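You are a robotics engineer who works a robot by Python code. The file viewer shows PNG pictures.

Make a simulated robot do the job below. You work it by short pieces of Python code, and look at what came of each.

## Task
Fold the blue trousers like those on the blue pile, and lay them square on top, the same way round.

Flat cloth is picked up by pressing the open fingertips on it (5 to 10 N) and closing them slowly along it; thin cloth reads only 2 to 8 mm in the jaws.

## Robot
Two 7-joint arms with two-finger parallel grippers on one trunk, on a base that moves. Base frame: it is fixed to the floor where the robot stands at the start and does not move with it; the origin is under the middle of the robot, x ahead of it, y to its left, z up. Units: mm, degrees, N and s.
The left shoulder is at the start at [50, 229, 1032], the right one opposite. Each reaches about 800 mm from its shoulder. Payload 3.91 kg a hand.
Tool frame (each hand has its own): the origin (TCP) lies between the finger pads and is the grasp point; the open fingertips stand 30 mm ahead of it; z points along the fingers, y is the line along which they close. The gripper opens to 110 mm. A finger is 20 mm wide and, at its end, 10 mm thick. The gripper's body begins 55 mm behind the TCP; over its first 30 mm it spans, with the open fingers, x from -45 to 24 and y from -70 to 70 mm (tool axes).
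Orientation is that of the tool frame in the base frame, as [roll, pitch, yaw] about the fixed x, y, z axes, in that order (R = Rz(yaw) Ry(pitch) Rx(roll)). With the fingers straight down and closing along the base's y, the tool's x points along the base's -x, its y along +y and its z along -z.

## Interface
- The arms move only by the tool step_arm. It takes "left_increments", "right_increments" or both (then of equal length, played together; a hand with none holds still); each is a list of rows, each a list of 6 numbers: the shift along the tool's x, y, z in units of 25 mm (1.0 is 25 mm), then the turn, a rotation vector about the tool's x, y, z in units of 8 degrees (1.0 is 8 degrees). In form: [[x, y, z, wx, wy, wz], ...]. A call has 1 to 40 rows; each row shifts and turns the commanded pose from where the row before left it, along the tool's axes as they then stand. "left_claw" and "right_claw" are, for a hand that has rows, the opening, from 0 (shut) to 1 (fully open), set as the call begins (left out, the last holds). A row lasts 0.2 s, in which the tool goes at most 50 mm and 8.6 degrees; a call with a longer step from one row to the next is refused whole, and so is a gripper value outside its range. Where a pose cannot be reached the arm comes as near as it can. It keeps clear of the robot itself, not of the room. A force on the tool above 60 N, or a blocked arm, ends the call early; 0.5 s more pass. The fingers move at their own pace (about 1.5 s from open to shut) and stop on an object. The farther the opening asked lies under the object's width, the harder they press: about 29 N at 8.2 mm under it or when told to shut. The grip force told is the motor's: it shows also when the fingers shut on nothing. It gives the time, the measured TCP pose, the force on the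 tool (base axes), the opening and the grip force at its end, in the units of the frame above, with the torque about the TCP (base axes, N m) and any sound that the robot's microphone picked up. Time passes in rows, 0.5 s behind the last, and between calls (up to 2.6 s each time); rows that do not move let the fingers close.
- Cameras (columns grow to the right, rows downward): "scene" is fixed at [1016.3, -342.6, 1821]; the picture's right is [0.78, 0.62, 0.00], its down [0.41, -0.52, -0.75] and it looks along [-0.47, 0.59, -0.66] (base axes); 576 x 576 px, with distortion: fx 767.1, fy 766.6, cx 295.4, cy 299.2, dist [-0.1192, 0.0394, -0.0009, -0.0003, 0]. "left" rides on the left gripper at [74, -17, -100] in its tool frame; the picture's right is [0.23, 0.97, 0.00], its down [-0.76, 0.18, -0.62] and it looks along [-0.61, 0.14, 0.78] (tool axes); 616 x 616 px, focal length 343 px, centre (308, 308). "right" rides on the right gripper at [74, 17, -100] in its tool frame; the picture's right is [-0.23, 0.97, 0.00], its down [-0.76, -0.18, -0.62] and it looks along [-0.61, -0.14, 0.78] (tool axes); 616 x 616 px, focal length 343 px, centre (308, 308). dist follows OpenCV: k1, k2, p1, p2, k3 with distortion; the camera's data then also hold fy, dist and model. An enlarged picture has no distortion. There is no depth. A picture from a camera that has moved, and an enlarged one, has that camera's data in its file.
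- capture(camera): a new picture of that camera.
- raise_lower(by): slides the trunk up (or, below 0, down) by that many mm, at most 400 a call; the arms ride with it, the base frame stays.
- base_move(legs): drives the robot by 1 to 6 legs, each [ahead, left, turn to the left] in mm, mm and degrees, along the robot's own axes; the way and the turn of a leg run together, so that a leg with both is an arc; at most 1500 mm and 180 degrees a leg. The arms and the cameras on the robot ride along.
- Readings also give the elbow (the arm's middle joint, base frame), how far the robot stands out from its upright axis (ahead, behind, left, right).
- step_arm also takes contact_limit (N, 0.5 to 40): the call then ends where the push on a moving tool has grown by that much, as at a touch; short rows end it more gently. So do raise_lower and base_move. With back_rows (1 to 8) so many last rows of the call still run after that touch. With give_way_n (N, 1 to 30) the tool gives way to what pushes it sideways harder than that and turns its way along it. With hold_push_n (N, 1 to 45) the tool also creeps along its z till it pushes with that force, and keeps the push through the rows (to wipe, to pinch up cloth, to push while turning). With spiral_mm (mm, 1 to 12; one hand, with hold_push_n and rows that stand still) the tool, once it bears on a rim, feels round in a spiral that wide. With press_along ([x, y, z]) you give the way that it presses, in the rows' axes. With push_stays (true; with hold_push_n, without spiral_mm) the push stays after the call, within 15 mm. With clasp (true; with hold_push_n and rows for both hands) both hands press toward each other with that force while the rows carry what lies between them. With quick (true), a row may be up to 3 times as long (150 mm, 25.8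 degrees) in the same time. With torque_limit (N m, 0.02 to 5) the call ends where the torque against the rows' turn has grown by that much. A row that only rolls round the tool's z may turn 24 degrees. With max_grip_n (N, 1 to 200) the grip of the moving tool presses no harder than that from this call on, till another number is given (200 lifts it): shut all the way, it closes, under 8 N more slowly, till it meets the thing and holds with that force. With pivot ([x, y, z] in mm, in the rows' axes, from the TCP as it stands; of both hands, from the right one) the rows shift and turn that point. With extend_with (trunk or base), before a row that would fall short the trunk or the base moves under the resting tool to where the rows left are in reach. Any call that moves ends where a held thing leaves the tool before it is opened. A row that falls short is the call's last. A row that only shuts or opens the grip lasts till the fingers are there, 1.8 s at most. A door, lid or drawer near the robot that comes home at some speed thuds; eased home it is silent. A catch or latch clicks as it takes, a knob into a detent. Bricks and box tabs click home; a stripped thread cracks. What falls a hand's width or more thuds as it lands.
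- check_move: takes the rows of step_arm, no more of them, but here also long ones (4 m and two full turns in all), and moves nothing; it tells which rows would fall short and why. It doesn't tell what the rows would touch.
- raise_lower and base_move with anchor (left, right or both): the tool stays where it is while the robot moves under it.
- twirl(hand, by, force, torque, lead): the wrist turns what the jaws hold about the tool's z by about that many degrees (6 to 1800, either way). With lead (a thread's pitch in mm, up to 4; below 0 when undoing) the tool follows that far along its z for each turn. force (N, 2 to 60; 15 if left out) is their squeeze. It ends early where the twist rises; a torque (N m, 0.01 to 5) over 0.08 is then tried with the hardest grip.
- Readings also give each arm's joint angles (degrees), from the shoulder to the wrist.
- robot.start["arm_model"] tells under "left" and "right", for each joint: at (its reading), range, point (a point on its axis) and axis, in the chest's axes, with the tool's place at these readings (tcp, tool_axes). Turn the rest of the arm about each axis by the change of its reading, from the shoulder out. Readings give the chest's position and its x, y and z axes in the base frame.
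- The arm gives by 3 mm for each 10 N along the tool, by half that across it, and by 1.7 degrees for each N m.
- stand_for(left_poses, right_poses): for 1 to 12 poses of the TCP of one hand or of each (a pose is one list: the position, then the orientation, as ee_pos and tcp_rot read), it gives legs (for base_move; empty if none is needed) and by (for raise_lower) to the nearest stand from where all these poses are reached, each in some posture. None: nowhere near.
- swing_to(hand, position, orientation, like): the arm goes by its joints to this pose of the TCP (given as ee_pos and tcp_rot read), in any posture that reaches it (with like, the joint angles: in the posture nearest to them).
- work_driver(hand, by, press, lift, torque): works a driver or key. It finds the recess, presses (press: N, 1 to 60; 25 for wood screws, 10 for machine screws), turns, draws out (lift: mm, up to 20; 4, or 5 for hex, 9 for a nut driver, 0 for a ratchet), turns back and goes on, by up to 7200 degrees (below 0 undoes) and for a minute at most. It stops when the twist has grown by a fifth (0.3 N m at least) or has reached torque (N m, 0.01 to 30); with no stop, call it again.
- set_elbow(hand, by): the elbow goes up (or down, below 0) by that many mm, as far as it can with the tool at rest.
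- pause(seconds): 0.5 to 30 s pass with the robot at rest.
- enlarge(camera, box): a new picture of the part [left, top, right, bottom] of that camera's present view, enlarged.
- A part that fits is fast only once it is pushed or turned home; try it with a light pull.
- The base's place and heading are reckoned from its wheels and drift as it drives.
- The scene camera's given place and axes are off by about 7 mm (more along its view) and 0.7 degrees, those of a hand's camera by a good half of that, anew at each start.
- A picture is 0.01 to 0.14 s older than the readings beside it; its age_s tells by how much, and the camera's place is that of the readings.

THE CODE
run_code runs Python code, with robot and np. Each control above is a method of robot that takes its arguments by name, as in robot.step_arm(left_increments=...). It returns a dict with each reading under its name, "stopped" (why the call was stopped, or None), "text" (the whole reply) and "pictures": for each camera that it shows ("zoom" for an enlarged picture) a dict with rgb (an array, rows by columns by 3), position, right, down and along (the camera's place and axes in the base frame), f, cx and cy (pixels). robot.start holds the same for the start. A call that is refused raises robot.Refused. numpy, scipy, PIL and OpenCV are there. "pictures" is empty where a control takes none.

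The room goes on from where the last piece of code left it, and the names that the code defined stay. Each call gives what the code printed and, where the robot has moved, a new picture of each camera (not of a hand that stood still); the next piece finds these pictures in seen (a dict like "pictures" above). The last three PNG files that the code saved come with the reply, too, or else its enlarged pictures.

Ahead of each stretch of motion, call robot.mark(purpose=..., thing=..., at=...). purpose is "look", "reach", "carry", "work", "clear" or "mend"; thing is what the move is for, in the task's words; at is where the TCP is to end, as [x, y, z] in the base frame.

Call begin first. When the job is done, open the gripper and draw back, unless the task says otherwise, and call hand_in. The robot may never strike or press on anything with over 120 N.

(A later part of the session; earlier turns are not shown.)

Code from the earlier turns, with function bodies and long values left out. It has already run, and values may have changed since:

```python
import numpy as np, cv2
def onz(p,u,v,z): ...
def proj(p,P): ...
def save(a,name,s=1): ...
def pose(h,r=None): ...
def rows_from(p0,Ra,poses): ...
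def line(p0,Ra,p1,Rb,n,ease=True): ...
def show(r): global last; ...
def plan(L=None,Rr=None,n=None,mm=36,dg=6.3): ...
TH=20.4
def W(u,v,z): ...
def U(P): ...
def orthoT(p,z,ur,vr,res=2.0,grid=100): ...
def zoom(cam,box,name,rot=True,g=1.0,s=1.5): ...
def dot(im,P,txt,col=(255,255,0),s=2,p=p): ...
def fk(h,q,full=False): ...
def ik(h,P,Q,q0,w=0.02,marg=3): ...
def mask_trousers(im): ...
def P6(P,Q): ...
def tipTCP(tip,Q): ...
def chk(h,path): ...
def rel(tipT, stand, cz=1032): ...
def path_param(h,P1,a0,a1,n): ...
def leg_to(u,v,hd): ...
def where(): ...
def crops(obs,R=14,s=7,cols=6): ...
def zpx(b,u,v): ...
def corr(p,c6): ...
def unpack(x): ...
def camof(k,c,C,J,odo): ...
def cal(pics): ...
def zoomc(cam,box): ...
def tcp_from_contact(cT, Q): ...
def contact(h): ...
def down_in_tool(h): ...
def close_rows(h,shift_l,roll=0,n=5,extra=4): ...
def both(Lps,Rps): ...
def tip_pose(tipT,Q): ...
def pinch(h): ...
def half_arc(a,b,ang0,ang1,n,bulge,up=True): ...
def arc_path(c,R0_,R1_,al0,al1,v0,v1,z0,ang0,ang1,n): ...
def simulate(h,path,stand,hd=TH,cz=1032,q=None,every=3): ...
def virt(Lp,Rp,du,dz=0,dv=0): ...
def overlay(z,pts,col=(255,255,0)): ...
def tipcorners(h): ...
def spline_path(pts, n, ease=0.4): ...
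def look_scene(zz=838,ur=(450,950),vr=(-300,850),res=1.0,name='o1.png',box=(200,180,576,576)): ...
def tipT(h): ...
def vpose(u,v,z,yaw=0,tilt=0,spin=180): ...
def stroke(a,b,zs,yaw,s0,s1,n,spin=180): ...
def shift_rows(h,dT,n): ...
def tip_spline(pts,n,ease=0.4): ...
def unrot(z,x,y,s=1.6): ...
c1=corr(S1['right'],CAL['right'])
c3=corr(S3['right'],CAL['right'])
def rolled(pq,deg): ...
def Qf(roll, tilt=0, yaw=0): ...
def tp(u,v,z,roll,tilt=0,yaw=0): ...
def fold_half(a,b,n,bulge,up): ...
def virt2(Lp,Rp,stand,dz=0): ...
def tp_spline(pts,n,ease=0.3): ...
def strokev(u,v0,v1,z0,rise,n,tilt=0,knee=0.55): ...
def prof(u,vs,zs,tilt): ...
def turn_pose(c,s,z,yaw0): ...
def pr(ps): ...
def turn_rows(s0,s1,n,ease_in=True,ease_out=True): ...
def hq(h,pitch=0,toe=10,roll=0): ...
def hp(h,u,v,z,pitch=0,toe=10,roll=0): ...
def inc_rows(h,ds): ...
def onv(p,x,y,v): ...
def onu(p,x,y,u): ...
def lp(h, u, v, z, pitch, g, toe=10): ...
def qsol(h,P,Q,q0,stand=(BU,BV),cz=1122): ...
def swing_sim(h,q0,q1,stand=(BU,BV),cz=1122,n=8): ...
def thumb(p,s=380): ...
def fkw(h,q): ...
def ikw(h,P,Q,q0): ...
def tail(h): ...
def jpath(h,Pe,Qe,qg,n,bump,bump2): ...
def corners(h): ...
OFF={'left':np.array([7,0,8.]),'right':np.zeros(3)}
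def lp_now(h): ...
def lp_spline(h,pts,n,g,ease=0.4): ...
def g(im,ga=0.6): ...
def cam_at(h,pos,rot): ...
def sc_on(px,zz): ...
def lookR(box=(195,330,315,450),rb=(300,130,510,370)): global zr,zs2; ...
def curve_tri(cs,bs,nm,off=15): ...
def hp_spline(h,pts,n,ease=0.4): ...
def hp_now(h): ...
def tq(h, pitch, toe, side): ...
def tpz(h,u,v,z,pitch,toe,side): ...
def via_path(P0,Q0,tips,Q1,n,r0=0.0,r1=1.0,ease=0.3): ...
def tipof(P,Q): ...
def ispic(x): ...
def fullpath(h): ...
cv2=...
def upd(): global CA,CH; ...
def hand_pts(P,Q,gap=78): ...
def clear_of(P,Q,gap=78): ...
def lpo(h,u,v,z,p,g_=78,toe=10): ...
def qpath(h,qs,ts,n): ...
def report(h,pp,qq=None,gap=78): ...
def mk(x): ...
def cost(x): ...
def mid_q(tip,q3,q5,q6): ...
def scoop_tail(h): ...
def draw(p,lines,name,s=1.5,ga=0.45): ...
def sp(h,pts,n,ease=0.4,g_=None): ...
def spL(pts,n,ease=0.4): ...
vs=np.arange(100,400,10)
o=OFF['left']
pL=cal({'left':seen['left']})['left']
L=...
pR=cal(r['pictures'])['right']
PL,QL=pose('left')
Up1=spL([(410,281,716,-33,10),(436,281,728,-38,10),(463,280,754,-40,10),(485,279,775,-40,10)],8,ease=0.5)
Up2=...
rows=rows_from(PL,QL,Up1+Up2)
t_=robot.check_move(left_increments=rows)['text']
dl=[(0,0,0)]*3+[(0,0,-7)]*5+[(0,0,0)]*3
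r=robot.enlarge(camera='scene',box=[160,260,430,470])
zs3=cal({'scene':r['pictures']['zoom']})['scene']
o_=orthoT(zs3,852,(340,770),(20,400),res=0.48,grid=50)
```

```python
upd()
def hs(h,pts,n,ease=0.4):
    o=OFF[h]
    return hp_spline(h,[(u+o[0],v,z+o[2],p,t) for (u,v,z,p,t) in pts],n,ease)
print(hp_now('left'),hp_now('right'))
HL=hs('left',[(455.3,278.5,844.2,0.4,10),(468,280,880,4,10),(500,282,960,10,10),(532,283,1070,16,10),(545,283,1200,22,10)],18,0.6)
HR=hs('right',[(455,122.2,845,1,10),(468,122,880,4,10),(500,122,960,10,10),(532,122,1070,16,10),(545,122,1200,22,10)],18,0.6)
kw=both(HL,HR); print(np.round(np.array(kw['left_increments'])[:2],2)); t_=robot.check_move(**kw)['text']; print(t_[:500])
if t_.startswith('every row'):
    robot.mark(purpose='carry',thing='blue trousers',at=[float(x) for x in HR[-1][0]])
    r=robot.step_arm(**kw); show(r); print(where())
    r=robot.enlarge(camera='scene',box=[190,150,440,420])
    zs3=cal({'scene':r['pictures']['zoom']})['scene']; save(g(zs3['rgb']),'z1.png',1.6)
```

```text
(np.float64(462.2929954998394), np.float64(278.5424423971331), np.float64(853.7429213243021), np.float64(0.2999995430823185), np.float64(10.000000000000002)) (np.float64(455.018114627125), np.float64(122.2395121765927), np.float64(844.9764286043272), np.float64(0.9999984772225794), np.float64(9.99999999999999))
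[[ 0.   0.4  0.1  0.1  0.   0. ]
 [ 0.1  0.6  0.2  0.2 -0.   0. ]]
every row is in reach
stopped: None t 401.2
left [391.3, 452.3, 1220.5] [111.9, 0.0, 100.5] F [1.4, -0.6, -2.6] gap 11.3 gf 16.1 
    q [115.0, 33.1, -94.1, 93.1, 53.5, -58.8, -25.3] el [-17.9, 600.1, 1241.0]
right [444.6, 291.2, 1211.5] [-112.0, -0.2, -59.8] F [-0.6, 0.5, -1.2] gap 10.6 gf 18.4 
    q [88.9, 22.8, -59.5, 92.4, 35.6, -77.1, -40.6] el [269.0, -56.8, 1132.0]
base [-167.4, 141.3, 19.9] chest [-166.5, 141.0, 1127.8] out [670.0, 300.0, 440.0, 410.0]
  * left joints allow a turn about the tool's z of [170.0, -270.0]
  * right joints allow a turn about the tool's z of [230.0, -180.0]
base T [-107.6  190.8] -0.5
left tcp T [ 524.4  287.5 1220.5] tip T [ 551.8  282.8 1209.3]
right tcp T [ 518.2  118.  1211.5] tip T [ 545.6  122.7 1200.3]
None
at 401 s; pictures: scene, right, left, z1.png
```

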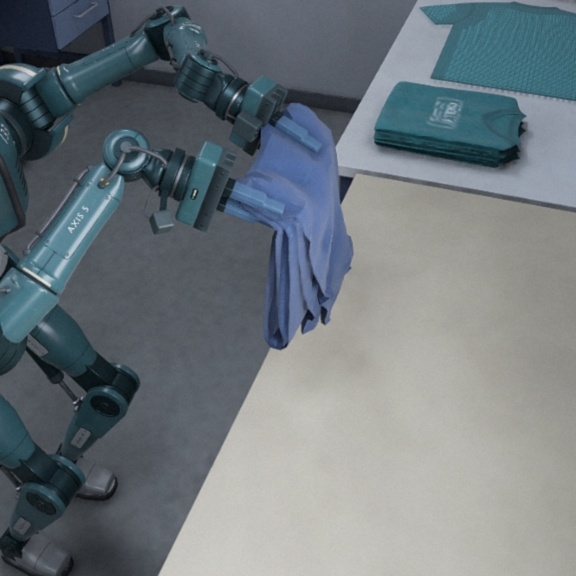

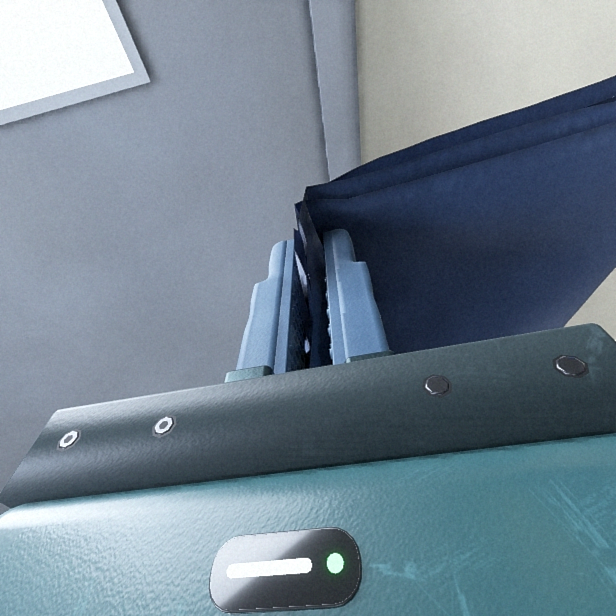

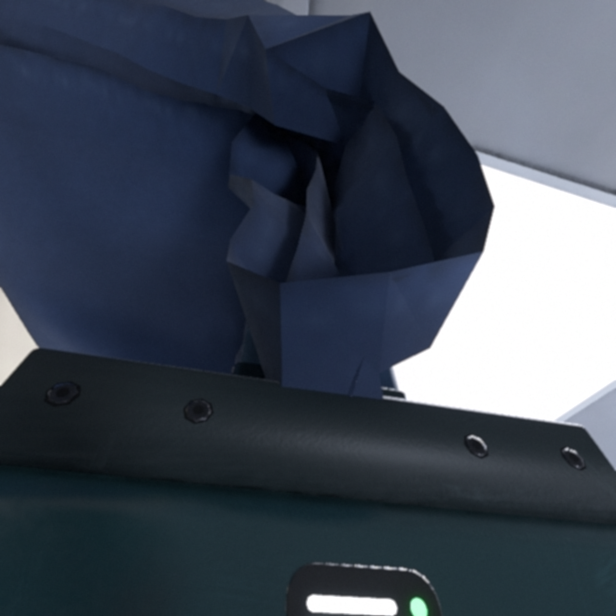

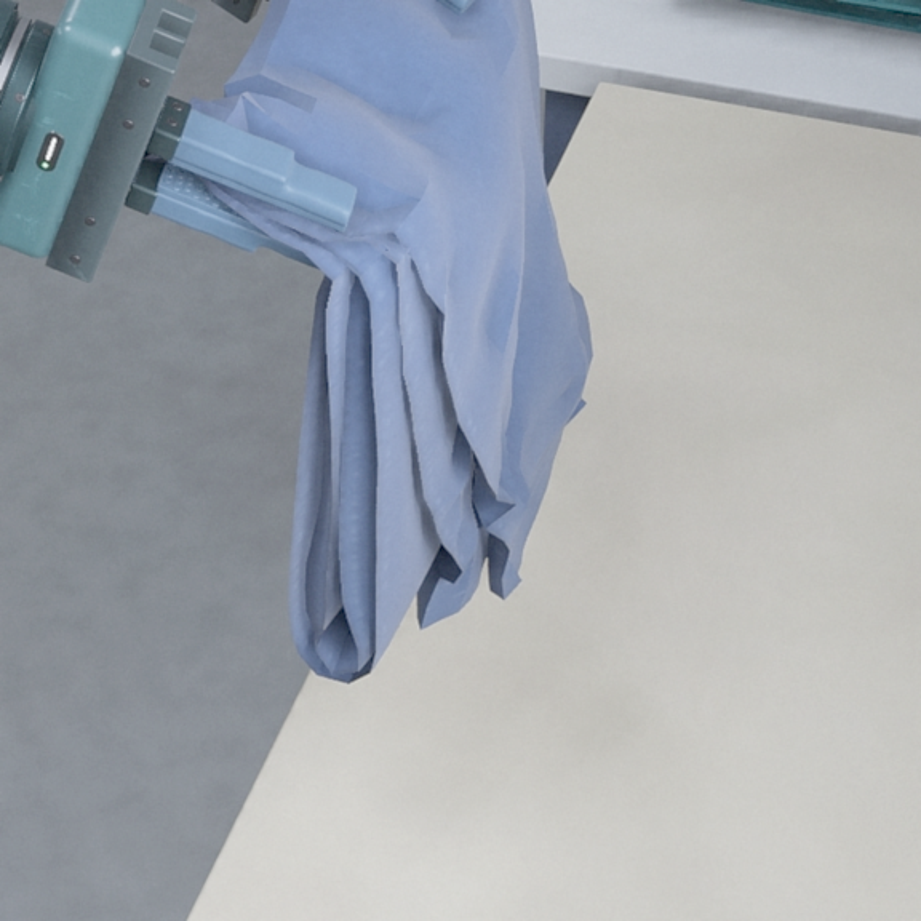

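```python
r=robot.enlarge(camera='scene',box=[250,240,370,360])
zs4=cal({'scene':r['pictures']['zoom']})['scene']; save(g(zs4['rgb']),'z2.png',1.6)
for nm,px,vs_ in [('far fold right',(348,683),(90,100,110)),('leg2 band',(422,628),(160,180,200)),('leg1 band',(505,598),(180,200,220)),('left',(586,405),(330,350,370))]:
    print(nm,[np.round(onv(zs3,px[0]/1.6,px[1]/1.6,vv)) for vv in vs_])
# finger tip calibration in this posture
for h,px in (('right',(349,229)),):
    print([np.round(U(c)) for c in corners(h)])
print(np.round([np.ravel(proj(zs3,c))*1.6 for c in corners('right')]))
r=robot.enlarge(camera='scene',box=[255,90,345,180])
zs5=cal({'scene':r['pictures']['zoom']})['scene']
im=g(zs5['rgb']).copy(); im=cv2.resize(im,None,fx=1.4,fy=1.4)
for c in corners('left'):
    x,y=np.ravel(proj(zs5,c))[:2]; cv2.circle(im,(int(x*1.4),int(y*1.4)),3,(255,0,0),-1)
    x,y=np.ravel(proj(zs5,c-(W(7,0,9.5)-W(0,0,0))+np.array([0,0,7])))[:2]; cv2.circle(im,(int(x*1.4),int(y*1.4)),3,(0,255,0),-1)
save(im,'a.png',1)
r=robot.enlarge(camera='scene',box=[215,160,305,250])
zs6=cal({'scene':r['pictures']['zoom']})['scene']
im=g(zs6['rgb']).copy(); im=cv2.resize(im,None,fx=1.4,fy=1.4)
for c in corners('right'):
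    x,y=np.ravel(proj(zs6,c))[:2]; cv2.circle(im,(int(x*1.4),int(y*1.4)),3,(255,0,0),-1)
    x,y=np.ravel(proj(zs6,c+np.array([0,0,7])))[:2]; cv2.circle(im,(int(x*1.4),int(y*1.4)),3,(0,255,0),-1)
save(im,'b.png',1)
```

```text
far fold right [array([555.,  90., 978.]), array([552., 100., 968.]), array([548., 110., 957.])]
leg2 band [array([568., 160., 951.]), array([562., 180., 930.]), array([555., 200., 910.])]
leg1 band [array([603., 180., 963.]), array([598., 200., 943.]), array([592., 220., 923.])]
left [array([603., 330., 962.]), array([598., 350., 945.]), array([594., 370., 928.])]
[array([ 546.,  133., 1205.]), array([ 550.,  134., 1214.]), array([ 542.,  132., 1195.]), array([ 538.,  131., 1186.]), array([ 549.,  113., 1205.]), array([ 553.,  114., 1214.]), array([ 545.,  112., 1195.]), array([ 542.,  112., 1186.])]
[[348. 214.]
 [357. 196.]
 [339. 233.]
 [331. 251.]
 [341. 243.]
 [349. 225.]
 [331. 262.]
 [323. 280.]]
at 403 s; pictures: z2.png, a.png, b.png
```

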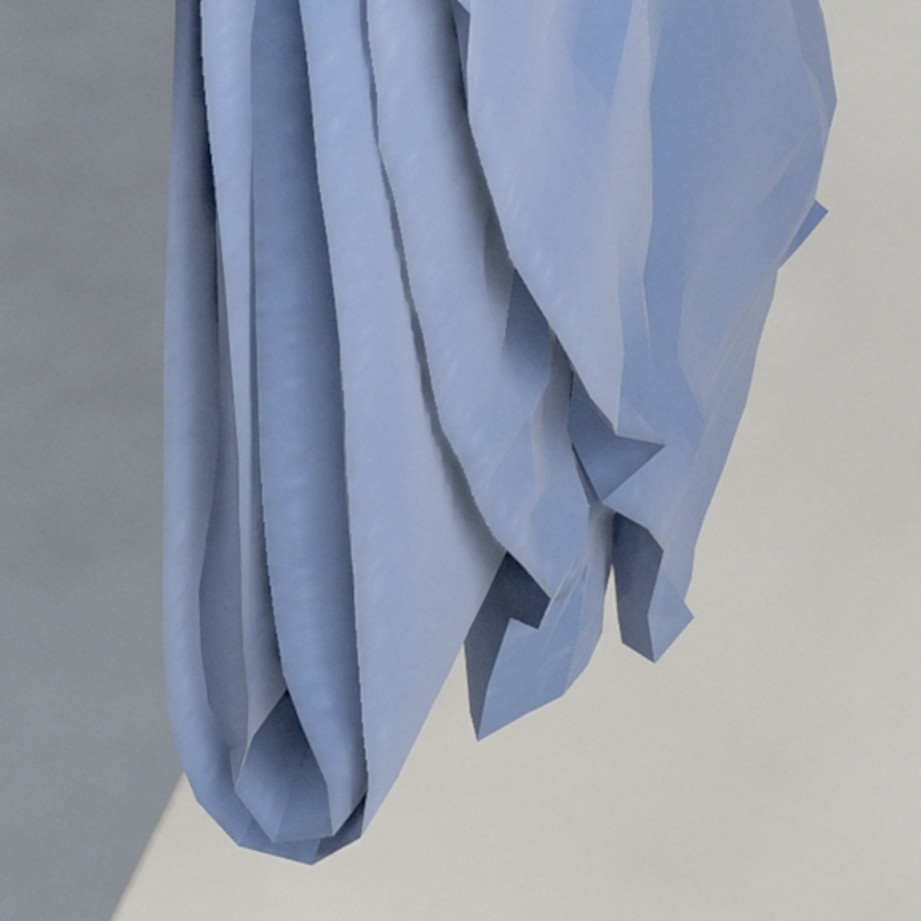

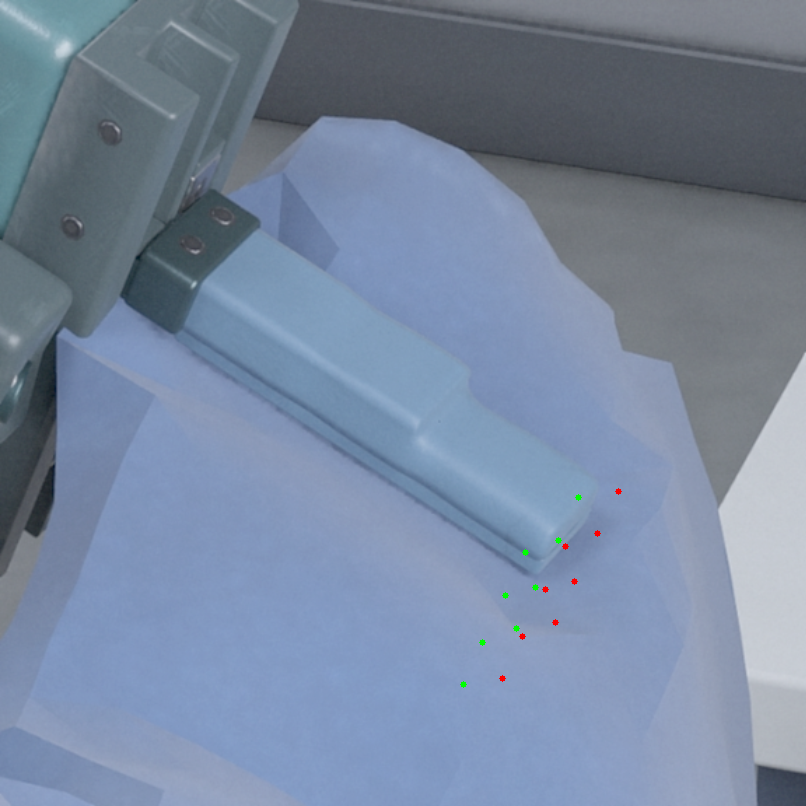

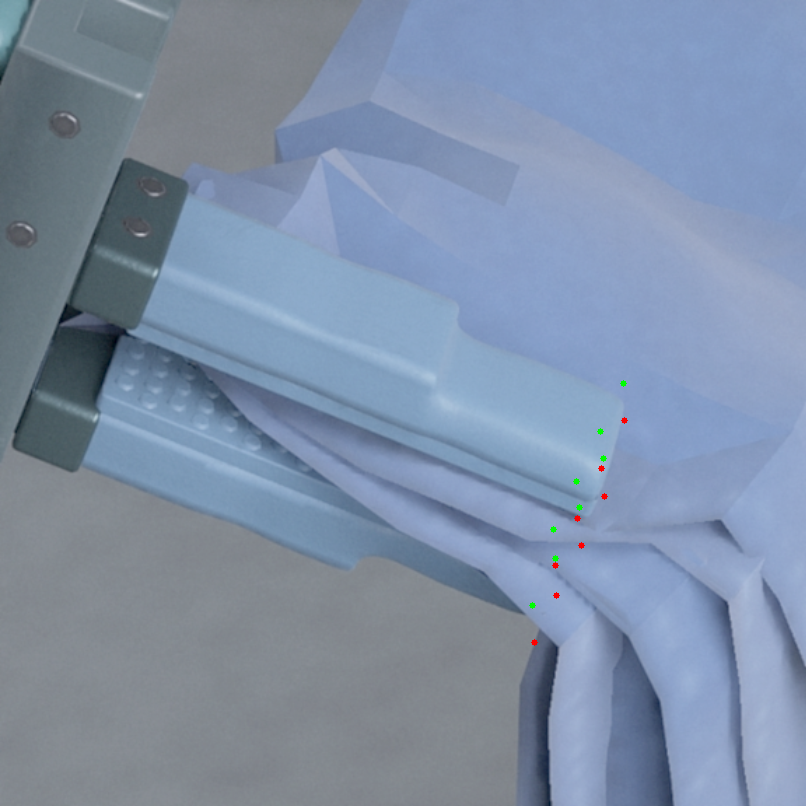

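```python
robot.mark(purpose='carry',thing='blue trousers',at=[float(x) for x in W(750,-625,1211)])
lg=leg_to(122,-557,TH); print(lg)
r=robot.base_move(legs=[lg]); show(r); print(where()); upd()
```

```text
[232.9091619918593, -746.7821327683704, 0.5]
stopped: None t 409.9
left [870.0, -176.1, 1220.5] [111.9, 0.0, 101.0] F [1.4, -0.2, -2.7] gap 11.3 gf 16.3 
    q [115.0, 33.1, -94.1, 93.2, 53.4, -58.8, -25.2] el [460.1, -31.9, 1241.0]
right [925.3, -336.5, 1211.4] [-112.0, -0.2, -59.2] F [-0.6, 0.7, -1.2] gap 10.6 gf 17.9 
    q [88.9, 22.9, -59.5, 92.5, 35.5, -77.0, -40.6] el [753.1, -685.9, 1132.2]
base [315.2, -494.5, 20.4] chest [316.1, -492.8, 1127.8] out [670.0, 300.0, 450.0, 410.0]
base T [ 123.1 -573.4] 0.0
left tcp T [ 754.1 -468.3 1220.5] tip T [ 781.5 -472.9 1209.3]
right tcp T [ 750.  -637.9 1211.4] tip T [ 777.3 -632.9 1200.2]
None
at 410 s; pictures: scene, right, left
```

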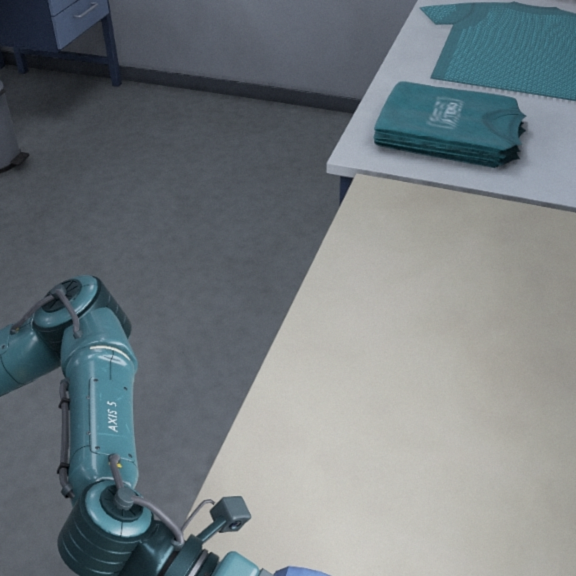

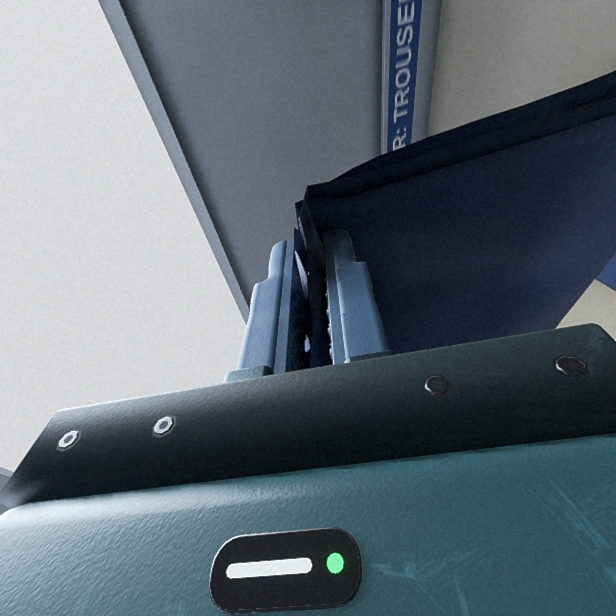

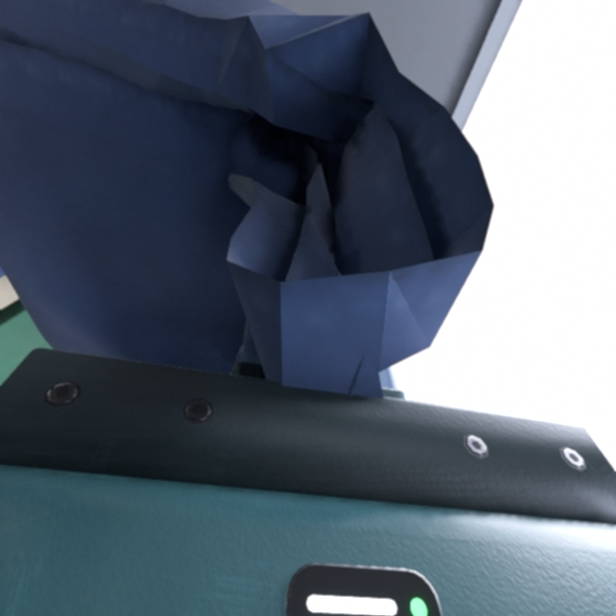

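```python
r=robot.enlarge(camera='right',box=[516,230,616,330]); zr=cal({'right':r['pictures']['zoom']})['right']; save(g(zr['rgb'],0.5),'z1.png',1.2)
r=robot.enlarge(camera='left',box=[0,250,110,360]); zl=cal({'left':r['pictures']['zoom']})['left']; save(g(zl['rgb'],0.5),'z2.png',1.2)
r=robot.enlarge(camera='scene',box=[170,466,340,576]); zs5=cal({'scene':r['pictures']['zoom']})['scene']
PL,QL=pose('left')
im=cv2.resize(g(zs5['rgb']),None,fx=1.5,fy=1.5)
cam=PL+QL@np.array([74,-17,-100.])
for c,col in ((cam,(255,0,0)),(cam-(W(7,0,9.5)-W(0,0,0))+np.array([0,0,7]),(0,255,0))):
    x,y=np.ravel(proj(zs5,c))[:2]; cv2.circle(im,(int(x*1.5),int(y*1.5)),3,col,-1); print(x*1.5,y*1.5)
save(im,'a.png',1)
print(U(np.array(zr['position'])),U(np.array(zl['position'])))
```

```text
274.743336308927 543.819367451874
236.87074117150948 540.1077285967995
[ 667.9 -726.5 1236.1] [ 671.2 -380.2 1239. ]
at 411 s; pictures: z1.png, z2.png, a.png
```

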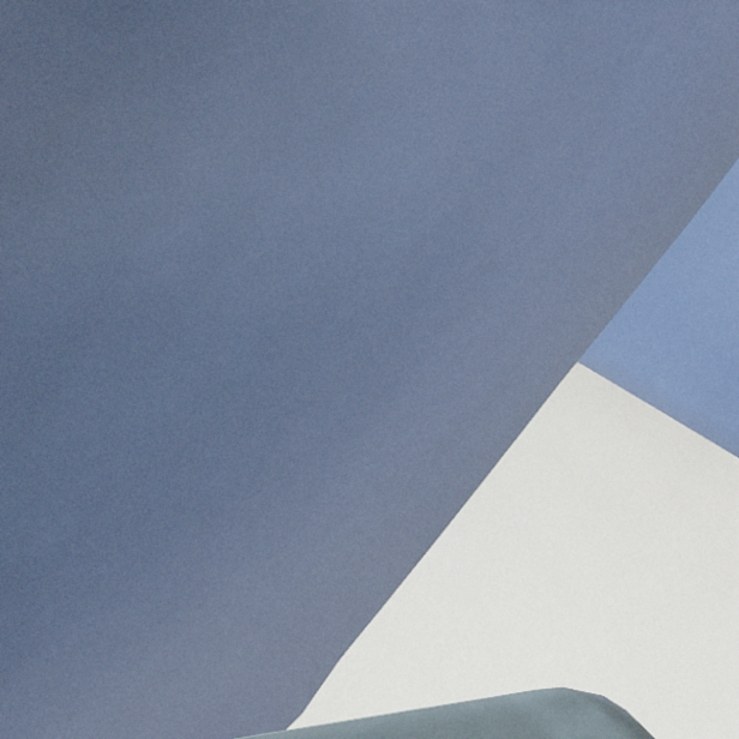

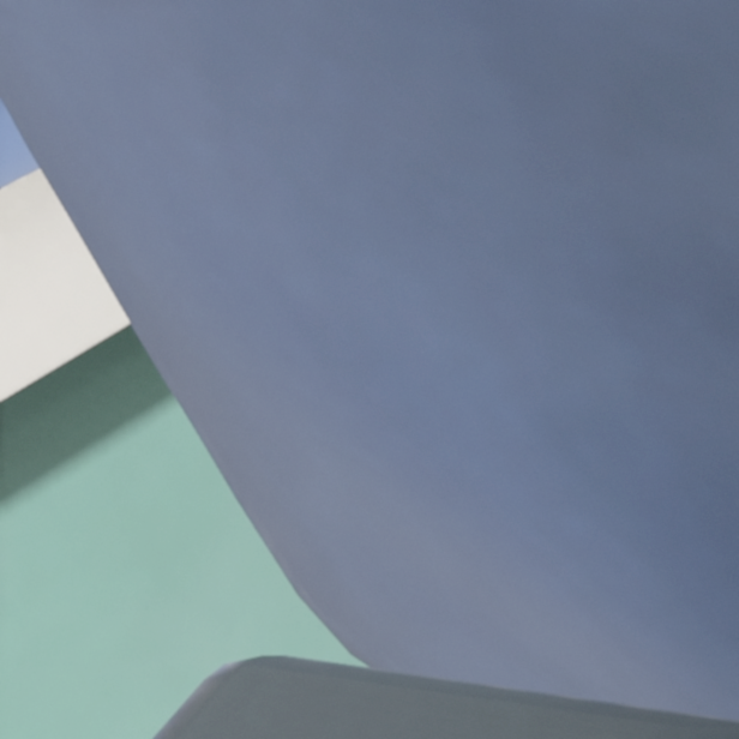

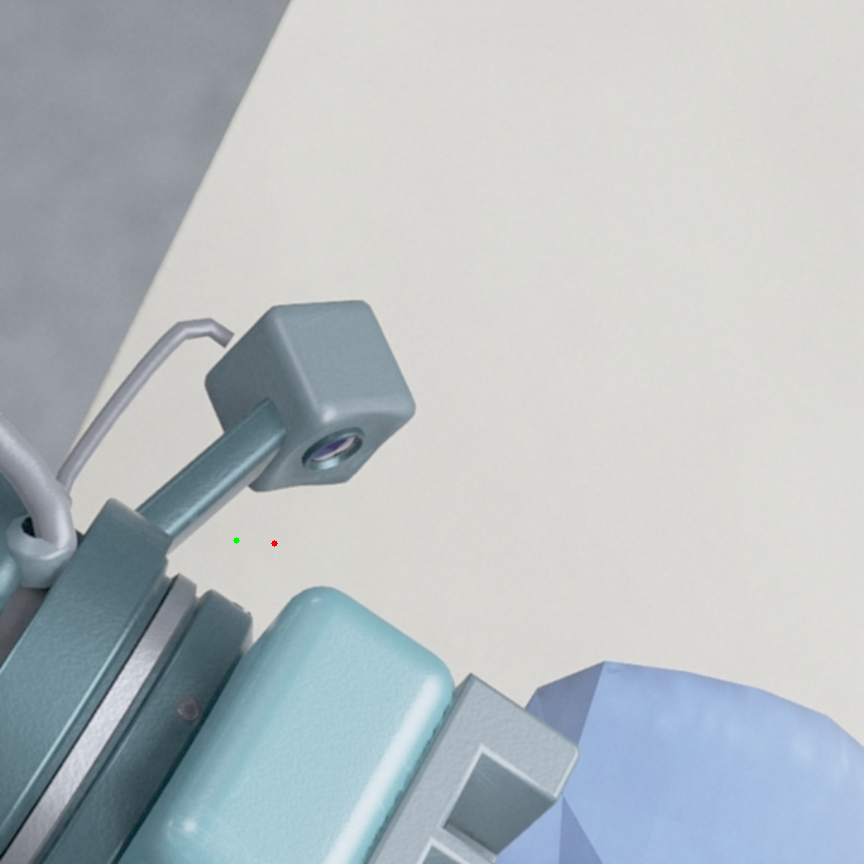

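```python
print('lens true', [np.round(U(onz(zs5,333/1.5,450/1.5,z)),1) for z in (1230,1237,1244)], 'reckoned',np.round(U(cam),1))
for px in [(578,362),(739,457)]: print('pile left edge (right cam)',[np.round(U(onz(zr,px[0]/1.2,px[1]/1.2,z))) for z in (850,860,866)])
for px in [(0,188),(40,169)]: print('pile right edge (left cam)',[np.round(U(onz(zl,px[0]/1.2,px[1]/1.2,z))) for z in (860,868)])
for px in [(0,402),(131,323)]: print('table end (left cam)',[np.round(U(onz(zl,px[0]/1.2,px[1]/1.2,z))) for z in (828,831)])
# same features in the early pictures
for px in [(213,326),(400,413),(570,494)]: print('c1 table end',np.round(U(onz(c1,px[0]/1.4,px[1]/1.4,828.5))))
for px in [(761,351),(640,190),(527,5)]: print('c3 table end',np.round(U(onz(c3,px[0]/1.4,px[1]/1.4,828.5))))
o_=orthoT(c3,866,(480,960),(-720,-320),res=0.6,grid=50); save(g(o_),'c.png',1)
pR=cal({'right':seen['right']})['right']
for px in [(433,3),(428,80),(424,135)]: print('rail foot',np.round(U(onz(pR,px[0],px[1],824))))
save(g(pR['rgb'],0.5)[:200,330:],'b.png',3)
```

```text
lens true [array([ 667.8, -353.3, 1230. ]), array([ 669.8, -357.1, 1237. ]), array([ 671.7, -361. , 1244. ])] reckoned [ 668.3 -379.1 1242. ]
pile left edge (right cam) [array([ 821., -396.,  850.]), array([ 817., -404.,  860.]), array([ 814., -410.,  866.])]
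pile left edge (right cam) [array([ 795., -397.,  850.]), array([ 792., -405.,  860.]), array([ 790., -410.,  866.])]
pile right edge (left cam) [array([ 812., -684.,  860.]), array([ 809., -678.,  868.])]
pile right edge (left cam) [array([ 818., -685.,  860.]), array([ 815., -679.,  868.])]
table end (left cam) [array([ 805., -749.,  828.]), array([ 804., -746.,  831.])]
table end (left cam) [array([ 829., -750.,  828.]), array([ 828., -747.,  831.])]
c1 table end [ 485. -708.  828.]
c1 table end [ 737. -711.  828.]
c1 table end [1119. -719.  828.]
c3 table end [ 480. -705.  828.]
c3 table end [ 593. -699.  828.]
c3 table end [ 724. -704.  828.]
rail foot [1193. -624.  824.]
rail foot [1189. -530.  824.]
rail foot [1187. -444.  824.]
at 411 s; pictures: c.png, b.png
```

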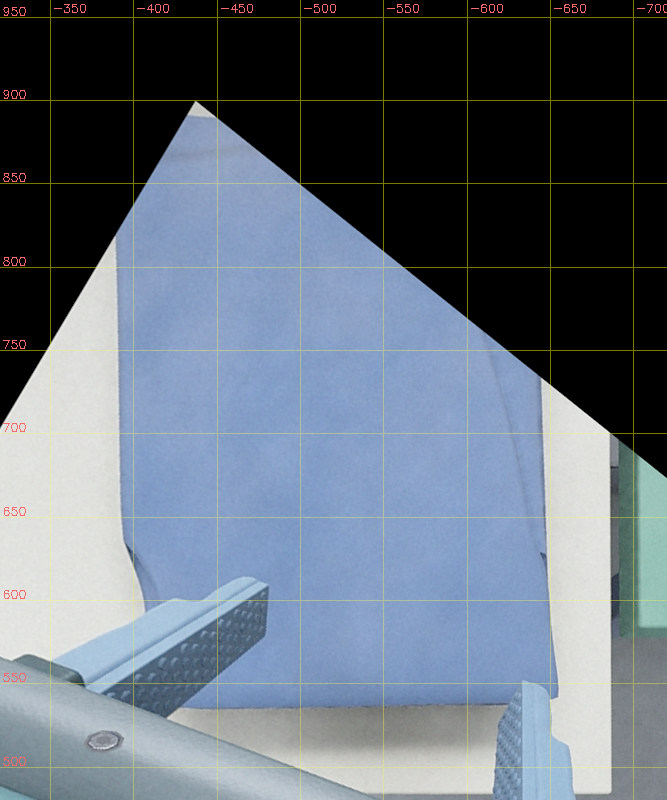

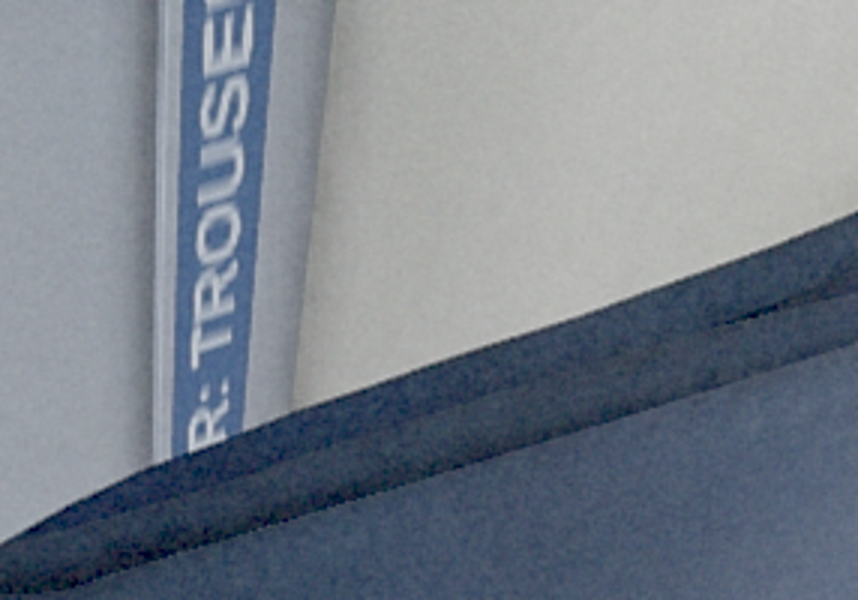

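```python
upd()
vR,vL=-654.0,-494.0
prof=[(850,1193,24),(891,1163,25),(880,1124,25),(845,1093,24),(790,1043,22),(735,986,20),(690,941,18)]
HL=hs('left',[(774.5,-472.9,1199.8,21.9,10)]+[(u,vL,z,p,10) for u,z,p in prof],28,0.5)
HR=hs('right',[(777.3,-632.9,1200.2,22,10)]+[(u,vR,z,p,10) for u,z,p in prof],28,0.5)
kw=both(HL,HR); print(np.round(np.array(kw['right_increments'])[:3],2)); print([tuple(np.round(tipof(*p)[[0,2]]).astype(int).tolist()) for p in HR])
fin={h:hs(h,[(690,v,941,18,10),(655,v,906,16,10),(627,v,886,15,10),(530,v,890,15,10)],4) for h,v in (('left',vL),('right',vR))}
t_=robot.check_move(**both(HL+fin['left'],HR+fin['right']))['text']; print(t_[:500])
```

```text
[[ 0.2 -0.1  0.3 -0.   0.   0. ]
 [ 0.2 -0.1  0.3 -0.  -0.   0. ]
 [ 0.2 -0.1  0.4 -0.   0.   0. ]]
[(786, 1200), (796, 1200), (808, 1199), (820, 1198), (833, 1196), (846, 1194), (861, 1189), (879, 1180), (890, 1167), (889, 1151), (884, 1132), (875, 1117), (860, 1104), (844, 1092), (829, 1079), (815, 1066), (801, 1054), (788, 1041), (775, 1028), (763, 1015), (752, 1003), (741, 992), (730, 981), (720, 971), (711, 962), (703, 954), (696, 947), (690, 941)]
every row is in reach
at 411 s; pictures: scene
```

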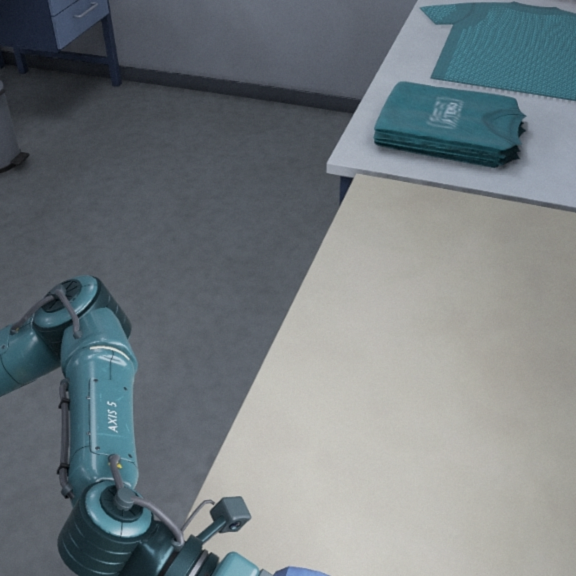

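```python
robot.mark(purpose='carry',thing='blue trousers',at=[float(x) for x in W(598,vR-5,894)])
k=16
r=robot.step_arm(**both(HL[:k],HR[:k])); show(r); print(where()); upd()
pR=cal(r['pictures'])['right'] if 'right' in r['pictures'] else None
pR=cal({'right':robot.capture(camera='right')['pictures']['right']})['right']
pL=cal({'left':robot.capture(camera='left')['pictures']['left']})['left']
save(g(pR['rgb'],0.45),'a.png',1.5); save(g(pL['rgb'],0.45),'b.png',1.5)
```

```text
stopped: None t 415.1
left [916.2, -181.8, 1089.4] [112.9, 0.0, 100.6] F [1.6, -0.1, -1.9] gap 11.2 gf 16.1 
    q [100.7, 28.4, -98.6, 88.5, 36.5, -51.5, -15.1] el [498.0, -42.0, 1177.1]
right [968.4, -343.4, 1077.9] [-113.1, 0.0, -59.5] F [-0.8, 0.5, -1.1] gap 10.6 gf 17.7 
    q [74.3, 26.5, -63.4, 91.0, 25.0, -63.5, -37.6] el [744.9, -707.9, 1058.9]
base [315.3, -494.6, 20.4] chest [316.2, -493.1, 1127.7] out [710.0, 300.0, 420.0, 420.0]
  * left joints allow a turn about the tool's z of [200.0, -260.0]
  * right joints allow a turn about the tool's z of [200.0, -200.0]
base T [ 123.1 -573.5] 0.0
left tcp T [ 795.4 -489.8 1089.4] tip T [ 822.6 -494.5 1077.7]
right tcp T [ 788.  -659.4 1077.9] tip T [ 815.1 -654.6 1066.1]
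None
at 415 s; pictures: scene, right, left, a.png, b.png
```

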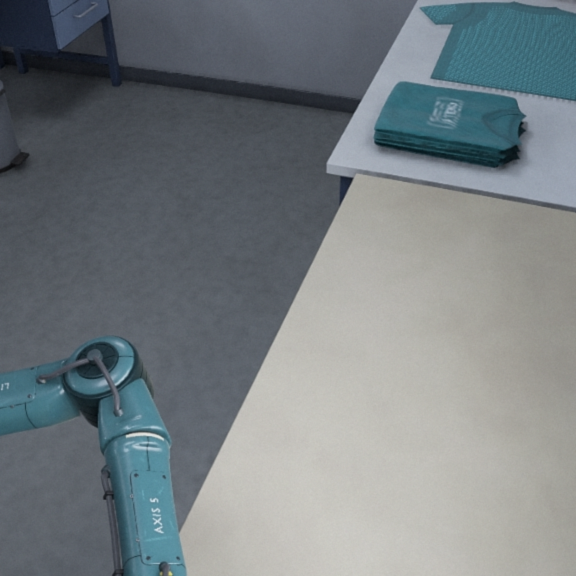

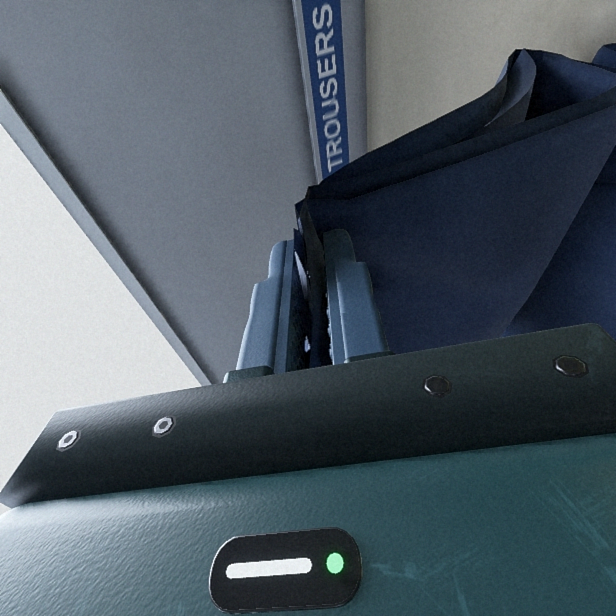

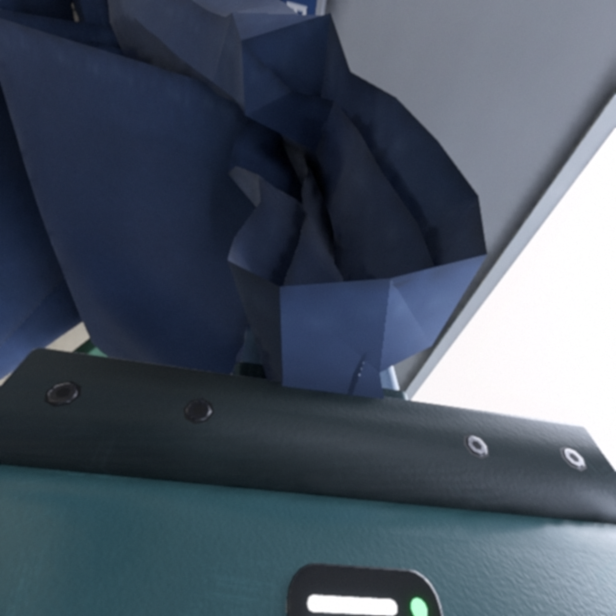

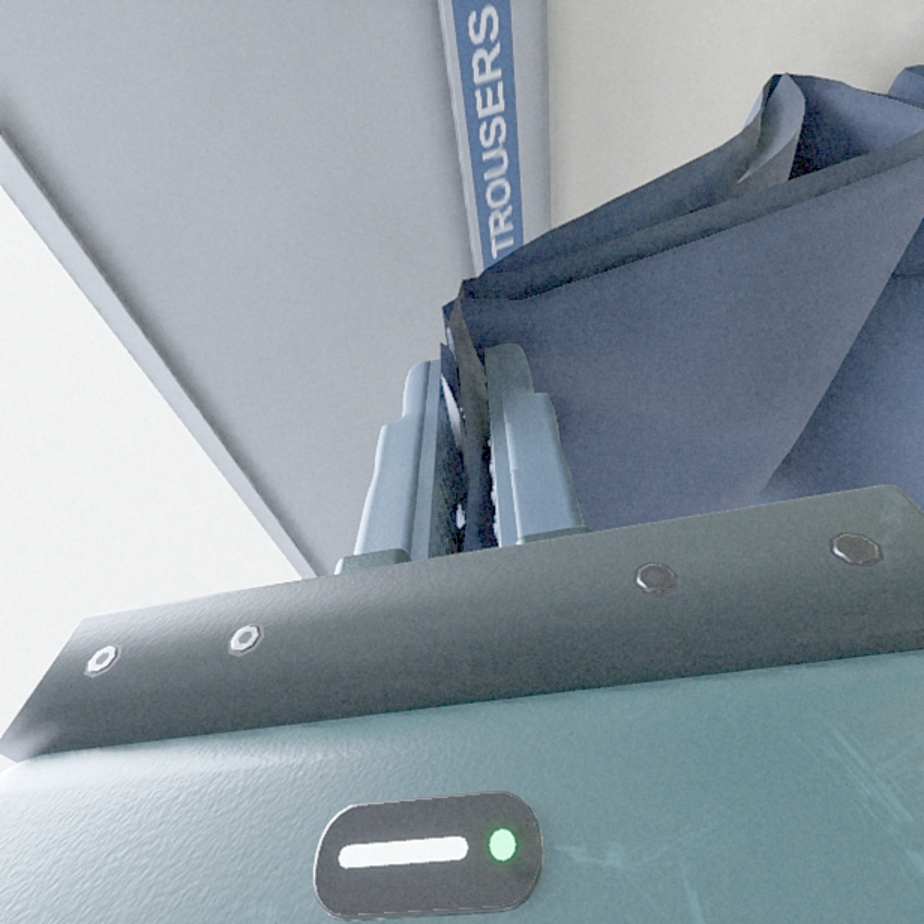

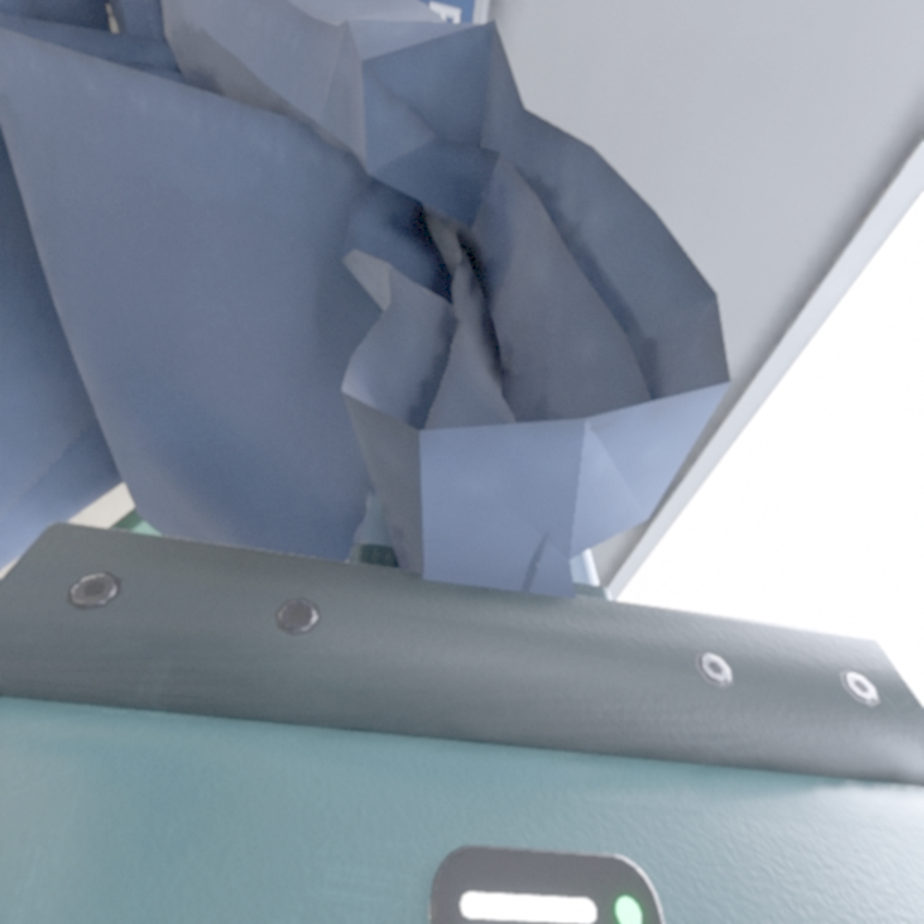

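```python
r=robot.enlarge(camera='right',box=[456,10,616,170]); zr=cal({'right':r['pictures']['zoom']})['right']; save(g(zr['rgb'],0.4),'z1.png',1.4)
for nm,px in [('pile corner',(908,68)),('pile',(924,66)),('pile',(890,92)),('contact',(924,222)),('contact',(840,380)),('contact',(765,490)),('loop',(780,74)),('loop',(924,100))]:
    print(nm,[np.round(U(onz(pR,px[0]/1.5,px[1]/1.5,z))) for z in (860,875,890)])
for nm,px in [('contact',(0,130)),('contact',(60,320)),('contact',(122,485)),('pile right',(70,520)),('pile right',(120,485)),('table end',(140,512))]:
    print(nm,[np.round(U(onz(pL,px[0]/1.5,px[1]/1.5,z))) for z in (833,870,885)])
for px in [(547,5),(550,120),(551,220)]: print('rail foot',np.round(U(onz(pR,px[0]/1.5,px[1]/1.5,824))))
```

```text
pile corner [array([ 856., -677.,  860.]), array([ 847., -681.,  875.]), array([ 837., -685.,  890.])]
pile [array([ 850., -678.,  860.]), array([ 842., -682.,  875.]), array([ 833., -686.,  890.])]
pile [array([ 859., -669.,  860.]), array([ 850., -674.,  875.]), array([ 840., -678.,  890.])]
contact [array([ 826., -629.,  860.]), array([ 819., -636.,  875.]), array([ 811., -643.,  890.])]
contact [array([ 828., -545.,  860.]), array([ 821., -557.,  875.]), array([ 813., -569.,  890.])]
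contact [array([ 841., -437.,  860.]), array([ 833., -456.,  875.]), array([ 825., -475.,  890.])]
loop [array([ 911., -669.,  860.]), array([ 899., -674.,  875.]), array([ 886., -679.,  890.])]
loop [array([ 846., -668.,  860.]), array([ 837., -673.,  875.]), array([ 828., -678.,  890.])]
contact [array([ 870., -499.,  833.]), array([ 849., -485.,  870.]), array([ 840., -480.,  885.])]
contact [array([ 858., -587.,  833.]), array([ 839., -562.,  870.]), array([ 831., -552.,  885.])]
contact [array([ 847., -718.,  833.]), array([ 829., -675.,  870.]), array([ 822., -658.,  885.])]
pile right [array([ 808., -714.,  833.]), array([ 795., -672.,  870.]), array([ 790., -655.,  885.])]
pile right [array([ 846., -717.,  833.]), array([ 828., -674.,  870.]), array([ 821., -657.,  885.])]
table end [array([ 849., -753.,  833.]), array([ 831., -706.,  870.]), array([ 824., -687.,  885.])]
rail foot [1173. -677.  824.]
rail foot [1174. -598.  824.]
rail foot [1178. -506.  824.]
at 416 s; pictures: z1.png
```

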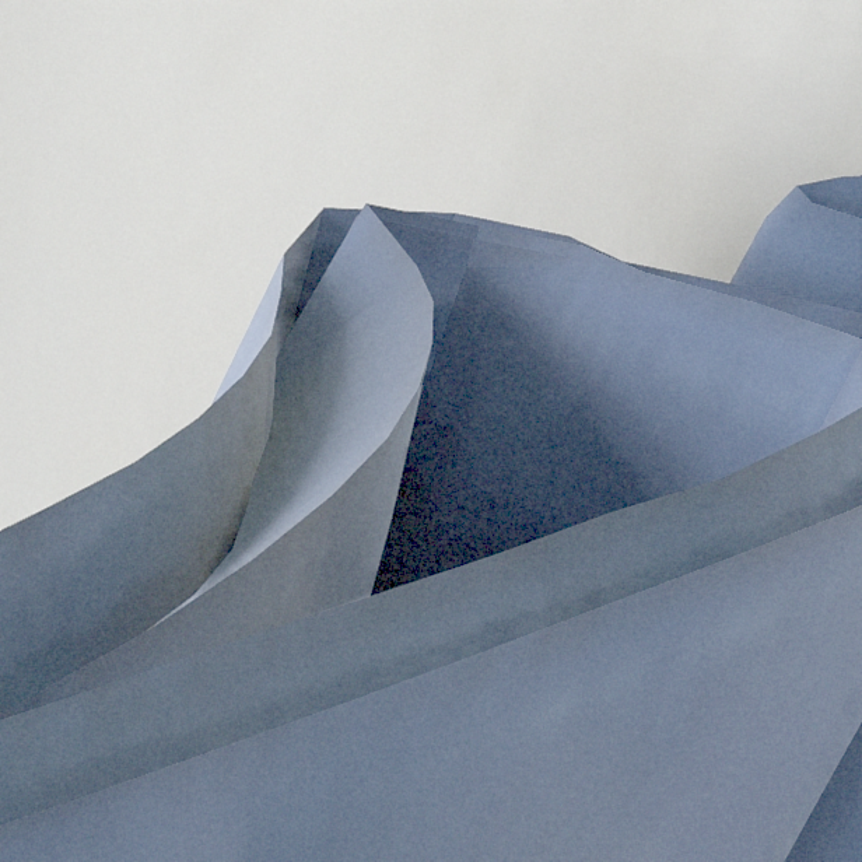

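```python
prof=[(783,1040,22),(727,985,20),(680,940,18),(658,918,17)]
HL=hs('left',[(815.6,-494.5,1068.2,22.9,10)]+[(u,vL,z,p,10) for u,z,p in prof],14,0.5)
HR=hs('right',[(815.1,-654.6,1066.1,23.1,10)]+[(u,vR,z,p,10) for u,z,p in prof],14,0.5)
r=robot.step_arm(**both(HL,HR)); show(r); print(where()); upd()
pR=cal({'right':robot.capture(camera='right')['pictures']['right']})['right']
pL=cal({'left':robot.capture(camera='left')['pictures']['left']})['left']
save(g(pR['rgb'],0.45),'a.png',1.5); save(g(pL['rgb'],0.45),'b.png',1.5)
```

```text
stopped: None t 419.0
left [767.3, -236.2, 936.9] [107.3, -0.1, 100.5] F [2.2, 0.4, -1.3] gap 11.0 gf 15.7 
    q [80.2, 37.3, -107.0, 121.2, -5.0, -74.2, 11.2] el [460.0, -11.0, 1078.1]
right [819.7, -397.1, 926.5] [-107.0, 0.2, -59.8] F [-0.9, 0.3, -0.2] gap 10.6 gf 17.8 
    q [47.0, 37.9, -73.2, 121.7, -13.3, -70.1, -14.0] el [682.9, -788.0, 957.0]
base [315.3, -494.6, 20.4] chest [316.1, -493.1, 1127.5] out [540.0, 300.0, 470.0, 470.0]
  * left joints allow a turn about the tool's z of [220.0, -250.0]
  * right joints allow a turn about the tool's z of [170.0, -220.0]
base T [ 123.1 -573.5] 0.0
left tcp T [ 636.8 -488.8  936.9] tip T [ 665.1 -493.8  928. ]
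right tcp T [ 629.9 -657.9  926.5] tip T [ 658.1 -653.   917.7]
None
at 419 s; pictures: scene, right, left, a.png, b.png
```

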